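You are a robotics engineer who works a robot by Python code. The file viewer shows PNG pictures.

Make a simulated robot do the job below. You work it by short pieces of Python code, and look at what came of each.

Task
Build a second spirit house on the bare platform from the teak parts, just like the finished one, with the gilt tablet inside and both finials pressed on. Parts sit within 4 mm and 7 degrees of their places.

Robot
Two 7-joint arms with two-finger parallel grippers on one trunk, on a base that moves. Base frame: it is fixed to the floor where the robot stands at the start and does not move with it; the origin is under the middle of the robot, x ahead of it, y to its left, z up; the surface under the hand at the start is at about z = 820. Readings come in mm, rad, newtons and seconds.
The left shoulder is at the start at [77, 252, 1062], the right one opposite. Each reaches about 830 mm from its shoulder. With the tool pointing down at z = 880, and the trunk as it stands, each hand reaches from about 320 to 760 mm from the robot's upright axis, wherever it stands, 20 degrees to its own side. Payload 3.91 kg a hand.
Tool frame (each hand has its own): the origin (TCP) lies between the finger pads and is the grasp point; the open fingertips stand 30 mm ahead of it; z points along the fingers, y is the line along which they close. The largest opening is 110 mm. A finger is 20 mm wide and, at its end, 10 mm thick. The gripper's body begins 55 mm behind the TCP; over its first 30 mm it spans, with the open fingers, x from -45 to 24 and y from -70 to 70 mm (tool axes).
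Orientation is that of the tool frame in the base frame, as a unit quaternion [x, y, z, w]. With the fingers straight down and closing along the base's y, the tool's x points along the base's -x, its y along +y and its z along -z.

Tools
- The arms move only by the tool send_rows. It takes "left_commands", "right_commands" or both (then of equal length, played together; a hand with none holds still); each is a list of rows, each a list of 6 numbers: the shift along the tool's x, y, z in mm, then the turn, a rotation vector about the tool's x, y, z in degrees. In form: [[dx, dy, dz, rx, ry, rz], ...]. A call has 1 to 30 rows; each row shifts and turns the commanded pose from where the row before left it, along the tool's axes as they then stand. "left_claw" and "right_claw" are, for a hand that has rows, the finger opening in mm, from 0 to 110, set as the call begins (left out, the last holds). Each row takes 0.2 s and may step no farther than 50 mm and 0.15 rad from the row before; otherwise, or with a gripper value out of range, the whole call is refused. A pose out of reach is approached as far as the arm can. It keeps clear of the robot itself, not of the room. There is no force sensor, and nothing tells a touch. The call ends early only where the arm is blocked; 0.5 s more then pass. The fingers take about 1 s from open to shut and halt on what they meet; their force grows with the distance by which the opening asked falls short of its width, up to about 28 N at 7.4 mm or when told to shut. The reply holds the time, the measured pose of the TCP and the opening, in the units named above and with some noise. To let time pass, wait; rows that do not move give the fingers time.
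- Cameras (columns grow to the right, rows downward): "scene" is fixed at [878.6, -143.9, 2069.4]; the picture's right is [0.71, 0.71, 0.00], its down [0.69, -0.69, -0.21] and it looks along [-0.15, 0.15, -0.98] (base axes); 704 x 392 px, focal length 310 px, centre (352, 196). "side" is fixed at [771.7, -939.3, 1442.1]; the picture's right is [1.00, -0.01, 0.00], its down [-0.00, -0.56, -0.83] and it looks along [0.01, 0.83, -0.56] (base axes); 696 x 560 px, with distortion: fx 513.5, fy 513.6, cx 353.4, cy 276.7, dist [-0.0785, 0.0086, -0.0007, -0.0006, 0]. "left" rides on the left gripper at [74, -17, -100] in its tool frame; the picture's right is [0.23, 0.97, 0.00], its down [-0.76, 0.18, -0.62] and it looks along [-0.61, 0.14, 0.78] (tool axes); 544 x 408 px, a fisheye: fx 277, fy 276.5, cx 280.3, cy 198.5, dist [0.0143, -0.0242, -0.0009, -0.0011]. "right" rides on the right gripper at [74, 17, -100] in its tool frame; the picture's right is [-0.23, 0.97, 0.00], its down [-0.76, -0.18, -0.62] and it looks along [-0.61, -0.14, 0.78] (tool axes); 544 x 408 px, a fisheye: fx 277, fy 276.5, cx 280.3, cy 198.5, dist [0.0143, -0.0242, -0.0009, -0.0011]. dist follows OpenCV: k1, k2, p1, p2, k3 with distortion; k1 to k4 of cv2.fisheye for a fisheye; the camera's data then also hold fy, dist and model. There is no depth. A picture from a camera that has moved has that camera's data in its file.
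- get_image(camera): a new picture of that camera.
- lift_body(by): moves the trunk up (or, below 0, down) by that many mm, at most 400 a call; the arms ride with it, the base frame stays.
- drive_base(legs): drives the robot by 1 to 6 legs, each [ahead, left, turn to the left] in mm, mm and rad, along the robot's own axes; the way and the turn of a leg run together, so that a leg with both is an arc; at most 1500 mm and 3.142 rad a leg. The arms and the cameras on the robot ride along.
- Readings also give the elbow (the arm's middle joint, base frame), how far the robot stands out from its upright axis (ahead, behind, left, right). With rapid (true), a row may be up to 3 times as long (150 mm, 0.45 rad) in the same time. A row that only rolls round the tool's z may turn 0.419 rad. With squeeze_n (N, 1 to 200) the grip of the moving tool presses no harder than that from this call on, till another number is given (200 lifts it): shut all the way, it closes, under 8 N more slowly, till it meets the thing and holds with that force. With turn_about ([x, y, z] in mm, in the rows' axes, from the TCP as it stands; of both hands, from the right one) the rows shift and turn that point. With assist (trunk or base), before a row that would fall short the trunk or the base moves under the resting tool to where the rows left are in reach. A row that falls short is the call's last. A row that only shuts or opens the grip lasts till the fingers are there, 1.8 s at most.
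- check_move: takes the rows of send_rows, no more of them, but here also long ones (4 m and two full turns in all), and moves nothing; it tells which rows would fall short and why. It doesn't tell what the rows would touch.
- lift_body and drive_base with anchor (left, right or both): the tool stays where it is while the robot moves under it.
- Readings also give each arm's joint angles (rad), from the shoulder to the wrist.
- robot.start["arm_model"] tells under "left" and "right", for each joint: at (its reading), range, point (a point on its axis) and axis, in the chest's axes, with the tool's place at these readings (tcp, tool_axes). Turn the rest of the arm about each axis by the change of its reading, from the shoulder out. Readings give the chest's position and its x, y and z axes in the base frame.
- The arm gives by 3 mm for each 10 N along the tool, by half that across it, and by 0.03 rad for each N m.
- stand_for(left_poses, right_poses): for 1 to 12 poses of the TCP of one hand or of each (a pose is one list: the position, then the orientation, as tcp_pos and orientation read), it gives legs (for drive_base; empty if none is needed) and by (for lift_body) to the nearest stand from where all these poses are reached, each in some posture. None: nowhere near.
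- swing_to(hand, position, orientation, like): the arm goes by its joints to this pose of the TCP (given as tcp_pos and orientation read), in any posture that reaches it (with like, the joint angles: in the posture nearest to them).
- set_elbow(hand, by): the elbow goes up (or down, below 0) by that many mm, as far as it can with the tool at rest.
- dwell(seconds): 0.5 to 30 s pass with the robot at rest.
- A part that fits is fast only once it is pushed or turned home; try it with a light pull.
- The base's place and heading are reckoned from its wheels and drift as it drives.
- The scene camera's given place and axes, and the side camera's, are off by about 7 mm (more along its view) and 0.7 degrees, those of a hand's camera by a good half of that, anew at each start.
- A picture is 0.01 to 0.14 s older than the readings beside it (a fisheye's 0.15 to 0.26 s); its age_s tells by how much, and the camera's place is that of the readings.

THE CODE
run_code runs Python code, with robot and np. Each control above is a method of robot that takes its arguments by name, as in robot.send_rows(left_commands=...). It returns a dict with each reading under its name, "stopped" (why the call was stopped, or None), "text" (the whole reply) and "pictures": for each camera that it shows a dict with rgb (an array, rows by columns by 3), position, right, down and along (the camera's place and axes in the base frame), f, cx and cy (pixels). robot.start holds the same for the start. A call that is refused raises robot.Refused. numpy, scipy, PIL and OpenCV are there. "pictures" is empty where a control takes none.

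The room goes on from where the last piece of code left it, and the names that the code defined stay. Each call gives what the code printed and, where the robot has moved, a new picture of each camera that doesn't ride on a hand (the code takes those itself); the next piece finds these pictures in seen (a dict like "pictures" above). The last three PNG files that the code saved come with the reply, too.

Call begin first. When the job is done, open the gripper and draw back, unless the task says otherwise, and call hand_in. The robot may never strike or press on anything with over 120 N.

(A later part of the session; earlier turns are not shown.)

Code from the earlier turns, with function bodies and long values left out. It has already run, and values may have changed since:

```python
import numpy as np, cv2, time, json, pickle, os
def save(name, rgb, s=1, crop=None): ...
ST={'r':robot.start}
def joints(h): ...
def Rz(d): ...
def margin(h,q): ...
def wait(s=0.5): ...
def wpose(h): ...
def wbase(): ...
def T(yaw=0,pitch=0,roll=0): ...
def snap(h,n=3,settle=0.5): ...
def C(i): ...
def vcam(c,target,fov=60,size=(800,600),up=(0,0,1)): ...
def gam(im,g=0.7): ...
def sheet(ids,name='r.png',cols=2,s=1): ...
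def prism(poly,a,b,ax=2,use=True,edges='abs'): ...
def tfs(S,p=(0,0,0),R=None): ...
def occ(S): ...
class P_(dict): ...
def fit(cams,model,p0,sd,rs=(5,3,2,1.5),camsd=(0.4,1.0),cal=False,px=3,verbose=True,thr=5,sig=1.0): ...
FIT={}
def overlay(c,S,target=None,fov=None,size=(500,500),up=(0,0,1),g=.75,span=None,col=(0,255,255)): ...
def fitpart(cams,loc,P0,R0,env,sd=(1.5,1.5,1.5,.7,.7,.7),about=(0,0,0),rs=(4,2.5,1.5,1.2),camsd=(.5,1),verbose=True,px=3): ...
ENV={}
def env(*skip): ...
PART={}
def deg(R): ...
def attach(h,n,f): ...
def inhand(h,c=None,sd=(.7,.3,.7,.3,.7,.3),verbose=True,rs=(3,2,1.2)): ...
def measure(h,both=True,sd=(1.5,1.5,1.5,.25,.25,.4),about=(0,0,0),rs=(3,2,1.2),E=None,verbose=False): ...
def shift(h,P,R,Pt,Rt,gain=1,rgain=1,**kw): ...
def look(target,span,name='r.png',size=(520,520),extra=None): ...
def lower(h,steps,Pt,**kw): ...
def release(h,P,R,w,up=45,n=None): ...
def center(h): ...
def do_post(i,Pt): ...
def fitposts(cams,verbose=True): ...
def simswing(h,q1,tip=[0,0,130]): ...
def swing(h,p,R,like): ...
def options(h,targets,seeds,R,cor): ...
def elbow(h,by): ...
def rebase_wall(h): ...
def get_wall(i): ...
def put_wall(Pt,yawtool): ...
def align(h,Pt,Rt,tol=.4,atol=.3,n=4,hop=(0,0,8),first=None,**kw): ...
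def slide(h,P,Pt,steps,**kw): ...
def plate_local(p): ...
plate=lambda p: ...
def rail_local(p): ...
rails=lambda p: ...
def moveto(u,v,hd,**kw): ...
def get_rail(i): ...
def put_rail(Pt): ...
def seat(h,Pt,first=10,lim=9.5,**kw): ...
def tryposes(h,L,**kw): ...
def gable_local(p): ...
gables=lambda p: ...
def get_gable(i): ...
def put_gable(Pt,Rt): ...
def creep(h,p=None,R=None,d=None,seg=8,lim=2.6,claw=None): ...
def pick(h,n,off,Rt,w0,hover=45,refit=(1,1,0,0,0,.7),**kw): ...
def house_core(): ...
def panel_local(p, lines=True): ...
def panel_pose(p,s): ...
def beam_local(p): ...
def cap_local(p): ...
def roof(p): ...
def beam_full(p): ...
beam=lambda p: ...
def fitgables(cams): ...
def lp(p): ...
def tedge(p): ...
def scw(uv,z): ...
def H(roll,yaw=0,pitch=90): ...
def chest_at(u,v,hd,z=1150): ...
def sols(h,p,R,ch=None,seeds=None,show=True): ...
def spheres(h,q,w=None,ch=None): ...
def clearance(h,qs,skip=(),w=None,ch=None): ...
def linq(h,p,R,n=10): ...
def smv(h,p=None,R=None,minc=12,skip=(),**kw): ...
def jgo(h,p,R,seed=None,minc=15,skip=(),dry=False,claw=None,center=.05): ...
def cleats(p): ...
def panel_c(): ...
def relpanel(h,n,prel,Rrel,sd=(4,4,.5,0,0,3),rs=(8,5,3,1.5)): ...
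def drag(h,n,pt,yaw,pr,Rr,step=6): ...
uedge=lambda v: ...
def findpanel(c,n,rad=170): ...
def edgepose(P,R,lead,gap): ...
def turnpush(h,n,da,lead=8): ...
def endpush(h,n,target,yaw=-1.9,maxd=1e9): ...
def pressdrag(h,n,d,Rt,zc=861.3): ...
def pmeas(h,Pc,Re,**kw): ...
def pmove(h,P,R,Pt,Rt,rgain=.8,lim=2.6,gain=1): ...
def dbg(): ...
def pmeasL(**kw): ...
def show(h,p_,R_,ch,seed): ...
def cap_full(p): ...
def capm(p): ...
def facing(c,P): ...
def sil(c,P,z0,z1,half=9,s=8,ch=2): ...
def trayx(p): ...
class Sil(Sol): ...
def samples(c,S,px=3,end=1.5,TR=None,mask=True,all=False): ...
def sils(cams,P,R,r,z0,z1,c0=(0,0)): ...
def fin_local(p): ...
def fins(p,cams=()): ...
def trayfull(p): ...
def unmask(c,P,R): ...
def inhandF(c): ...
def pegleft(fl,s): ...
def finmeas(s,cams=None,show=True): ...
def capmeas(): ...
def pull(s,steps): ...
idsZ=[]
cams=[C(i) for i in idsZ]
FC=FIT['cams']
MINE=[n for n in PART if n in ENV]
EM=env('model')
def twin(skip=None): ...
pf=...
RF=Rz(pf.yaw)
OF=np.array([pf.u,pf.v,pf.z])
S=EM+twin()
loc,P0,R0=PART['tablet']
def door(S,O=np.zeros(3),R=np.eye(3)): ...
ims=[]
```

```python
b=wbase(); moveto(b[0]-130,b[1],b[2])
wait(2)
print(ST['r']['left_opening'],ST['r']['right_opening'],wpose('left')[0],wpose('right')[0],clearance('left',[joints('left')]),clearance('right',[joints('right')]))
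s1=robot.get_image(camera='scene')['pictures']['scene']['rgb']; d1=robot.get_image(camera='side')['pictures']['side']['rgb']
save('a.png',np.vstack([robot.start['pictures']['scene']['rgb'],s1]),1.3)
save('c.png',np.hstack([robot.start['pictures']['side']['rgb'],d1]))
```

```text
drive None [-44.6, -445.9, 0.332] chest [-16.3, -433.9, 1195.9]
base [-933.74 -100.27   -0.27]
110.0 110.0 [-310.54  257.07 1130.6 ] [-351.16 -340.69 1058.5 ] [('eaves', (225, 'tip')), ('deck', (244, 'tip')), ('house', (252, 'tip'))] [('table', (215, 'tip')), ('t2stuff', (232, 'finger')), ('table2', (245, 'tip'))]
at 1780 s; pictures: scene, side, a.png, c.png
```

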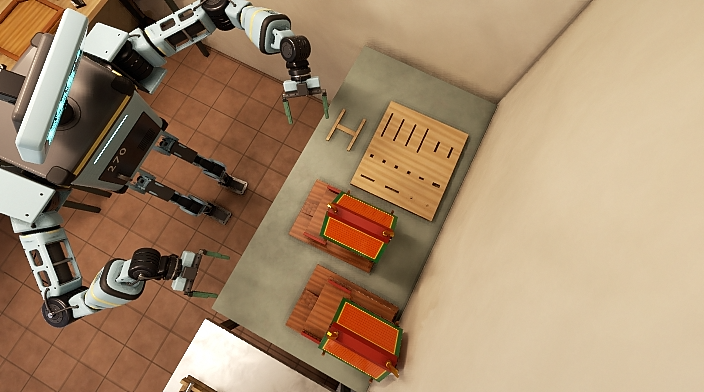

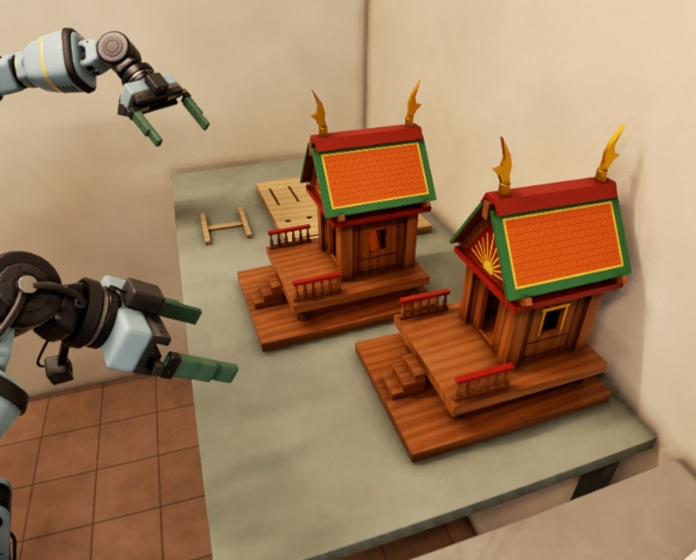

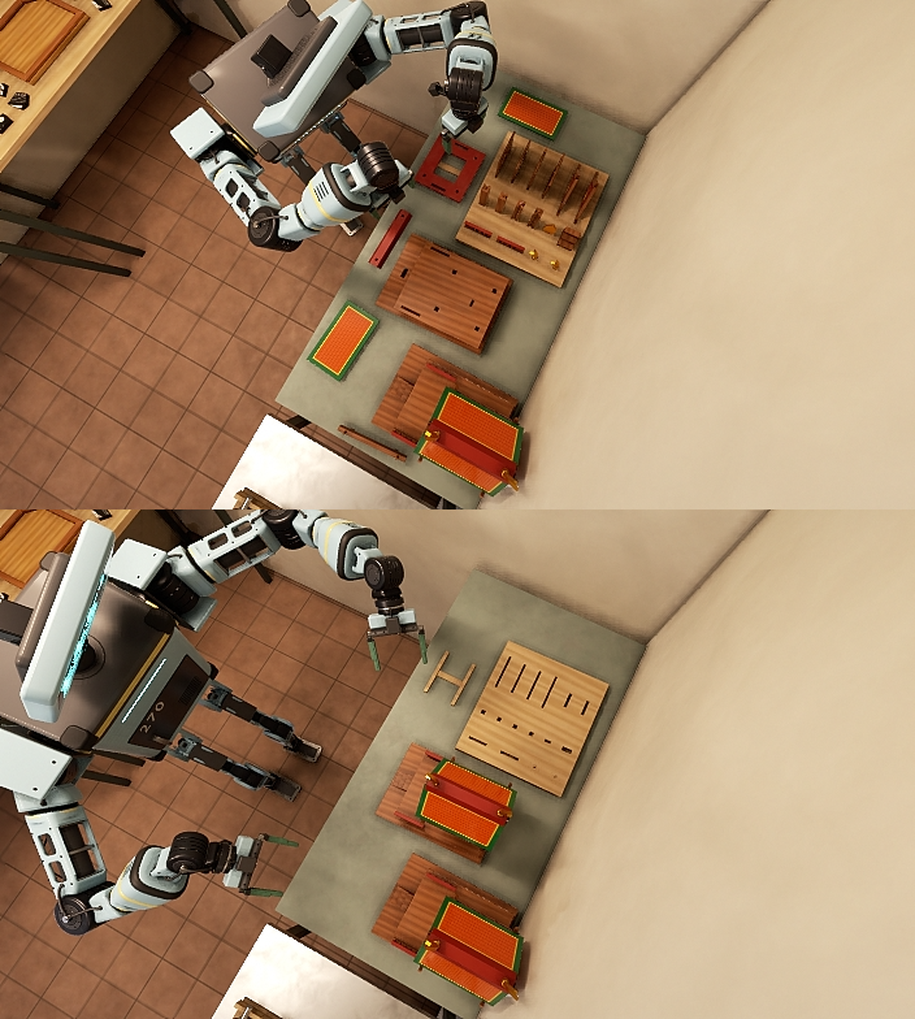

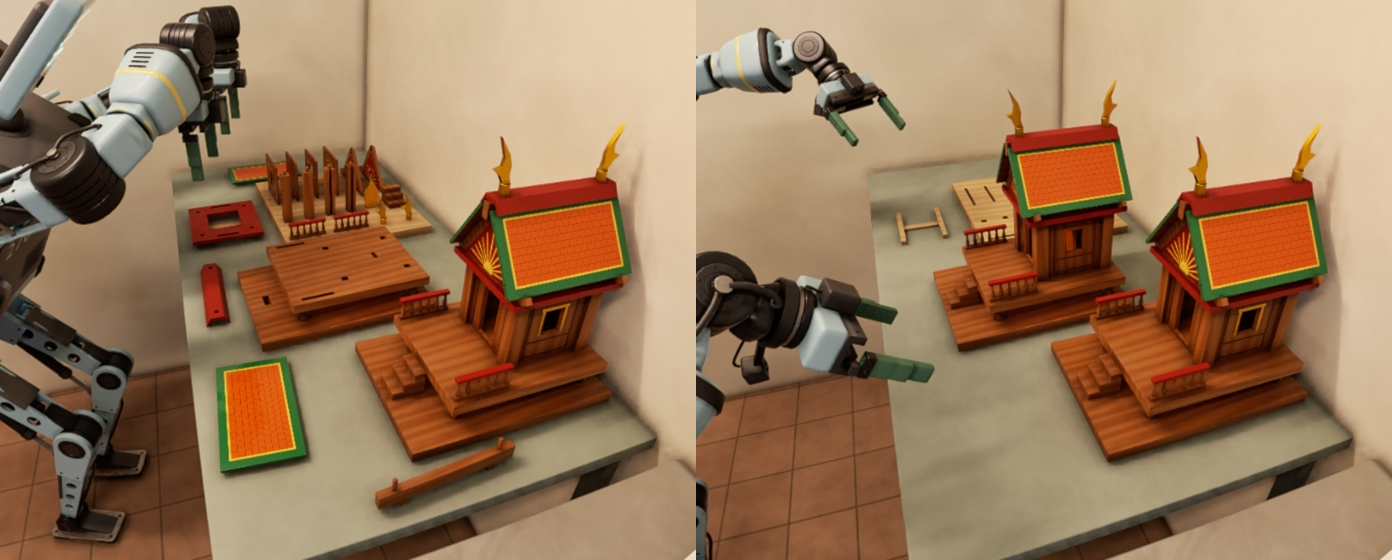

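Request:
hand_in()

```text
Handed in.
```

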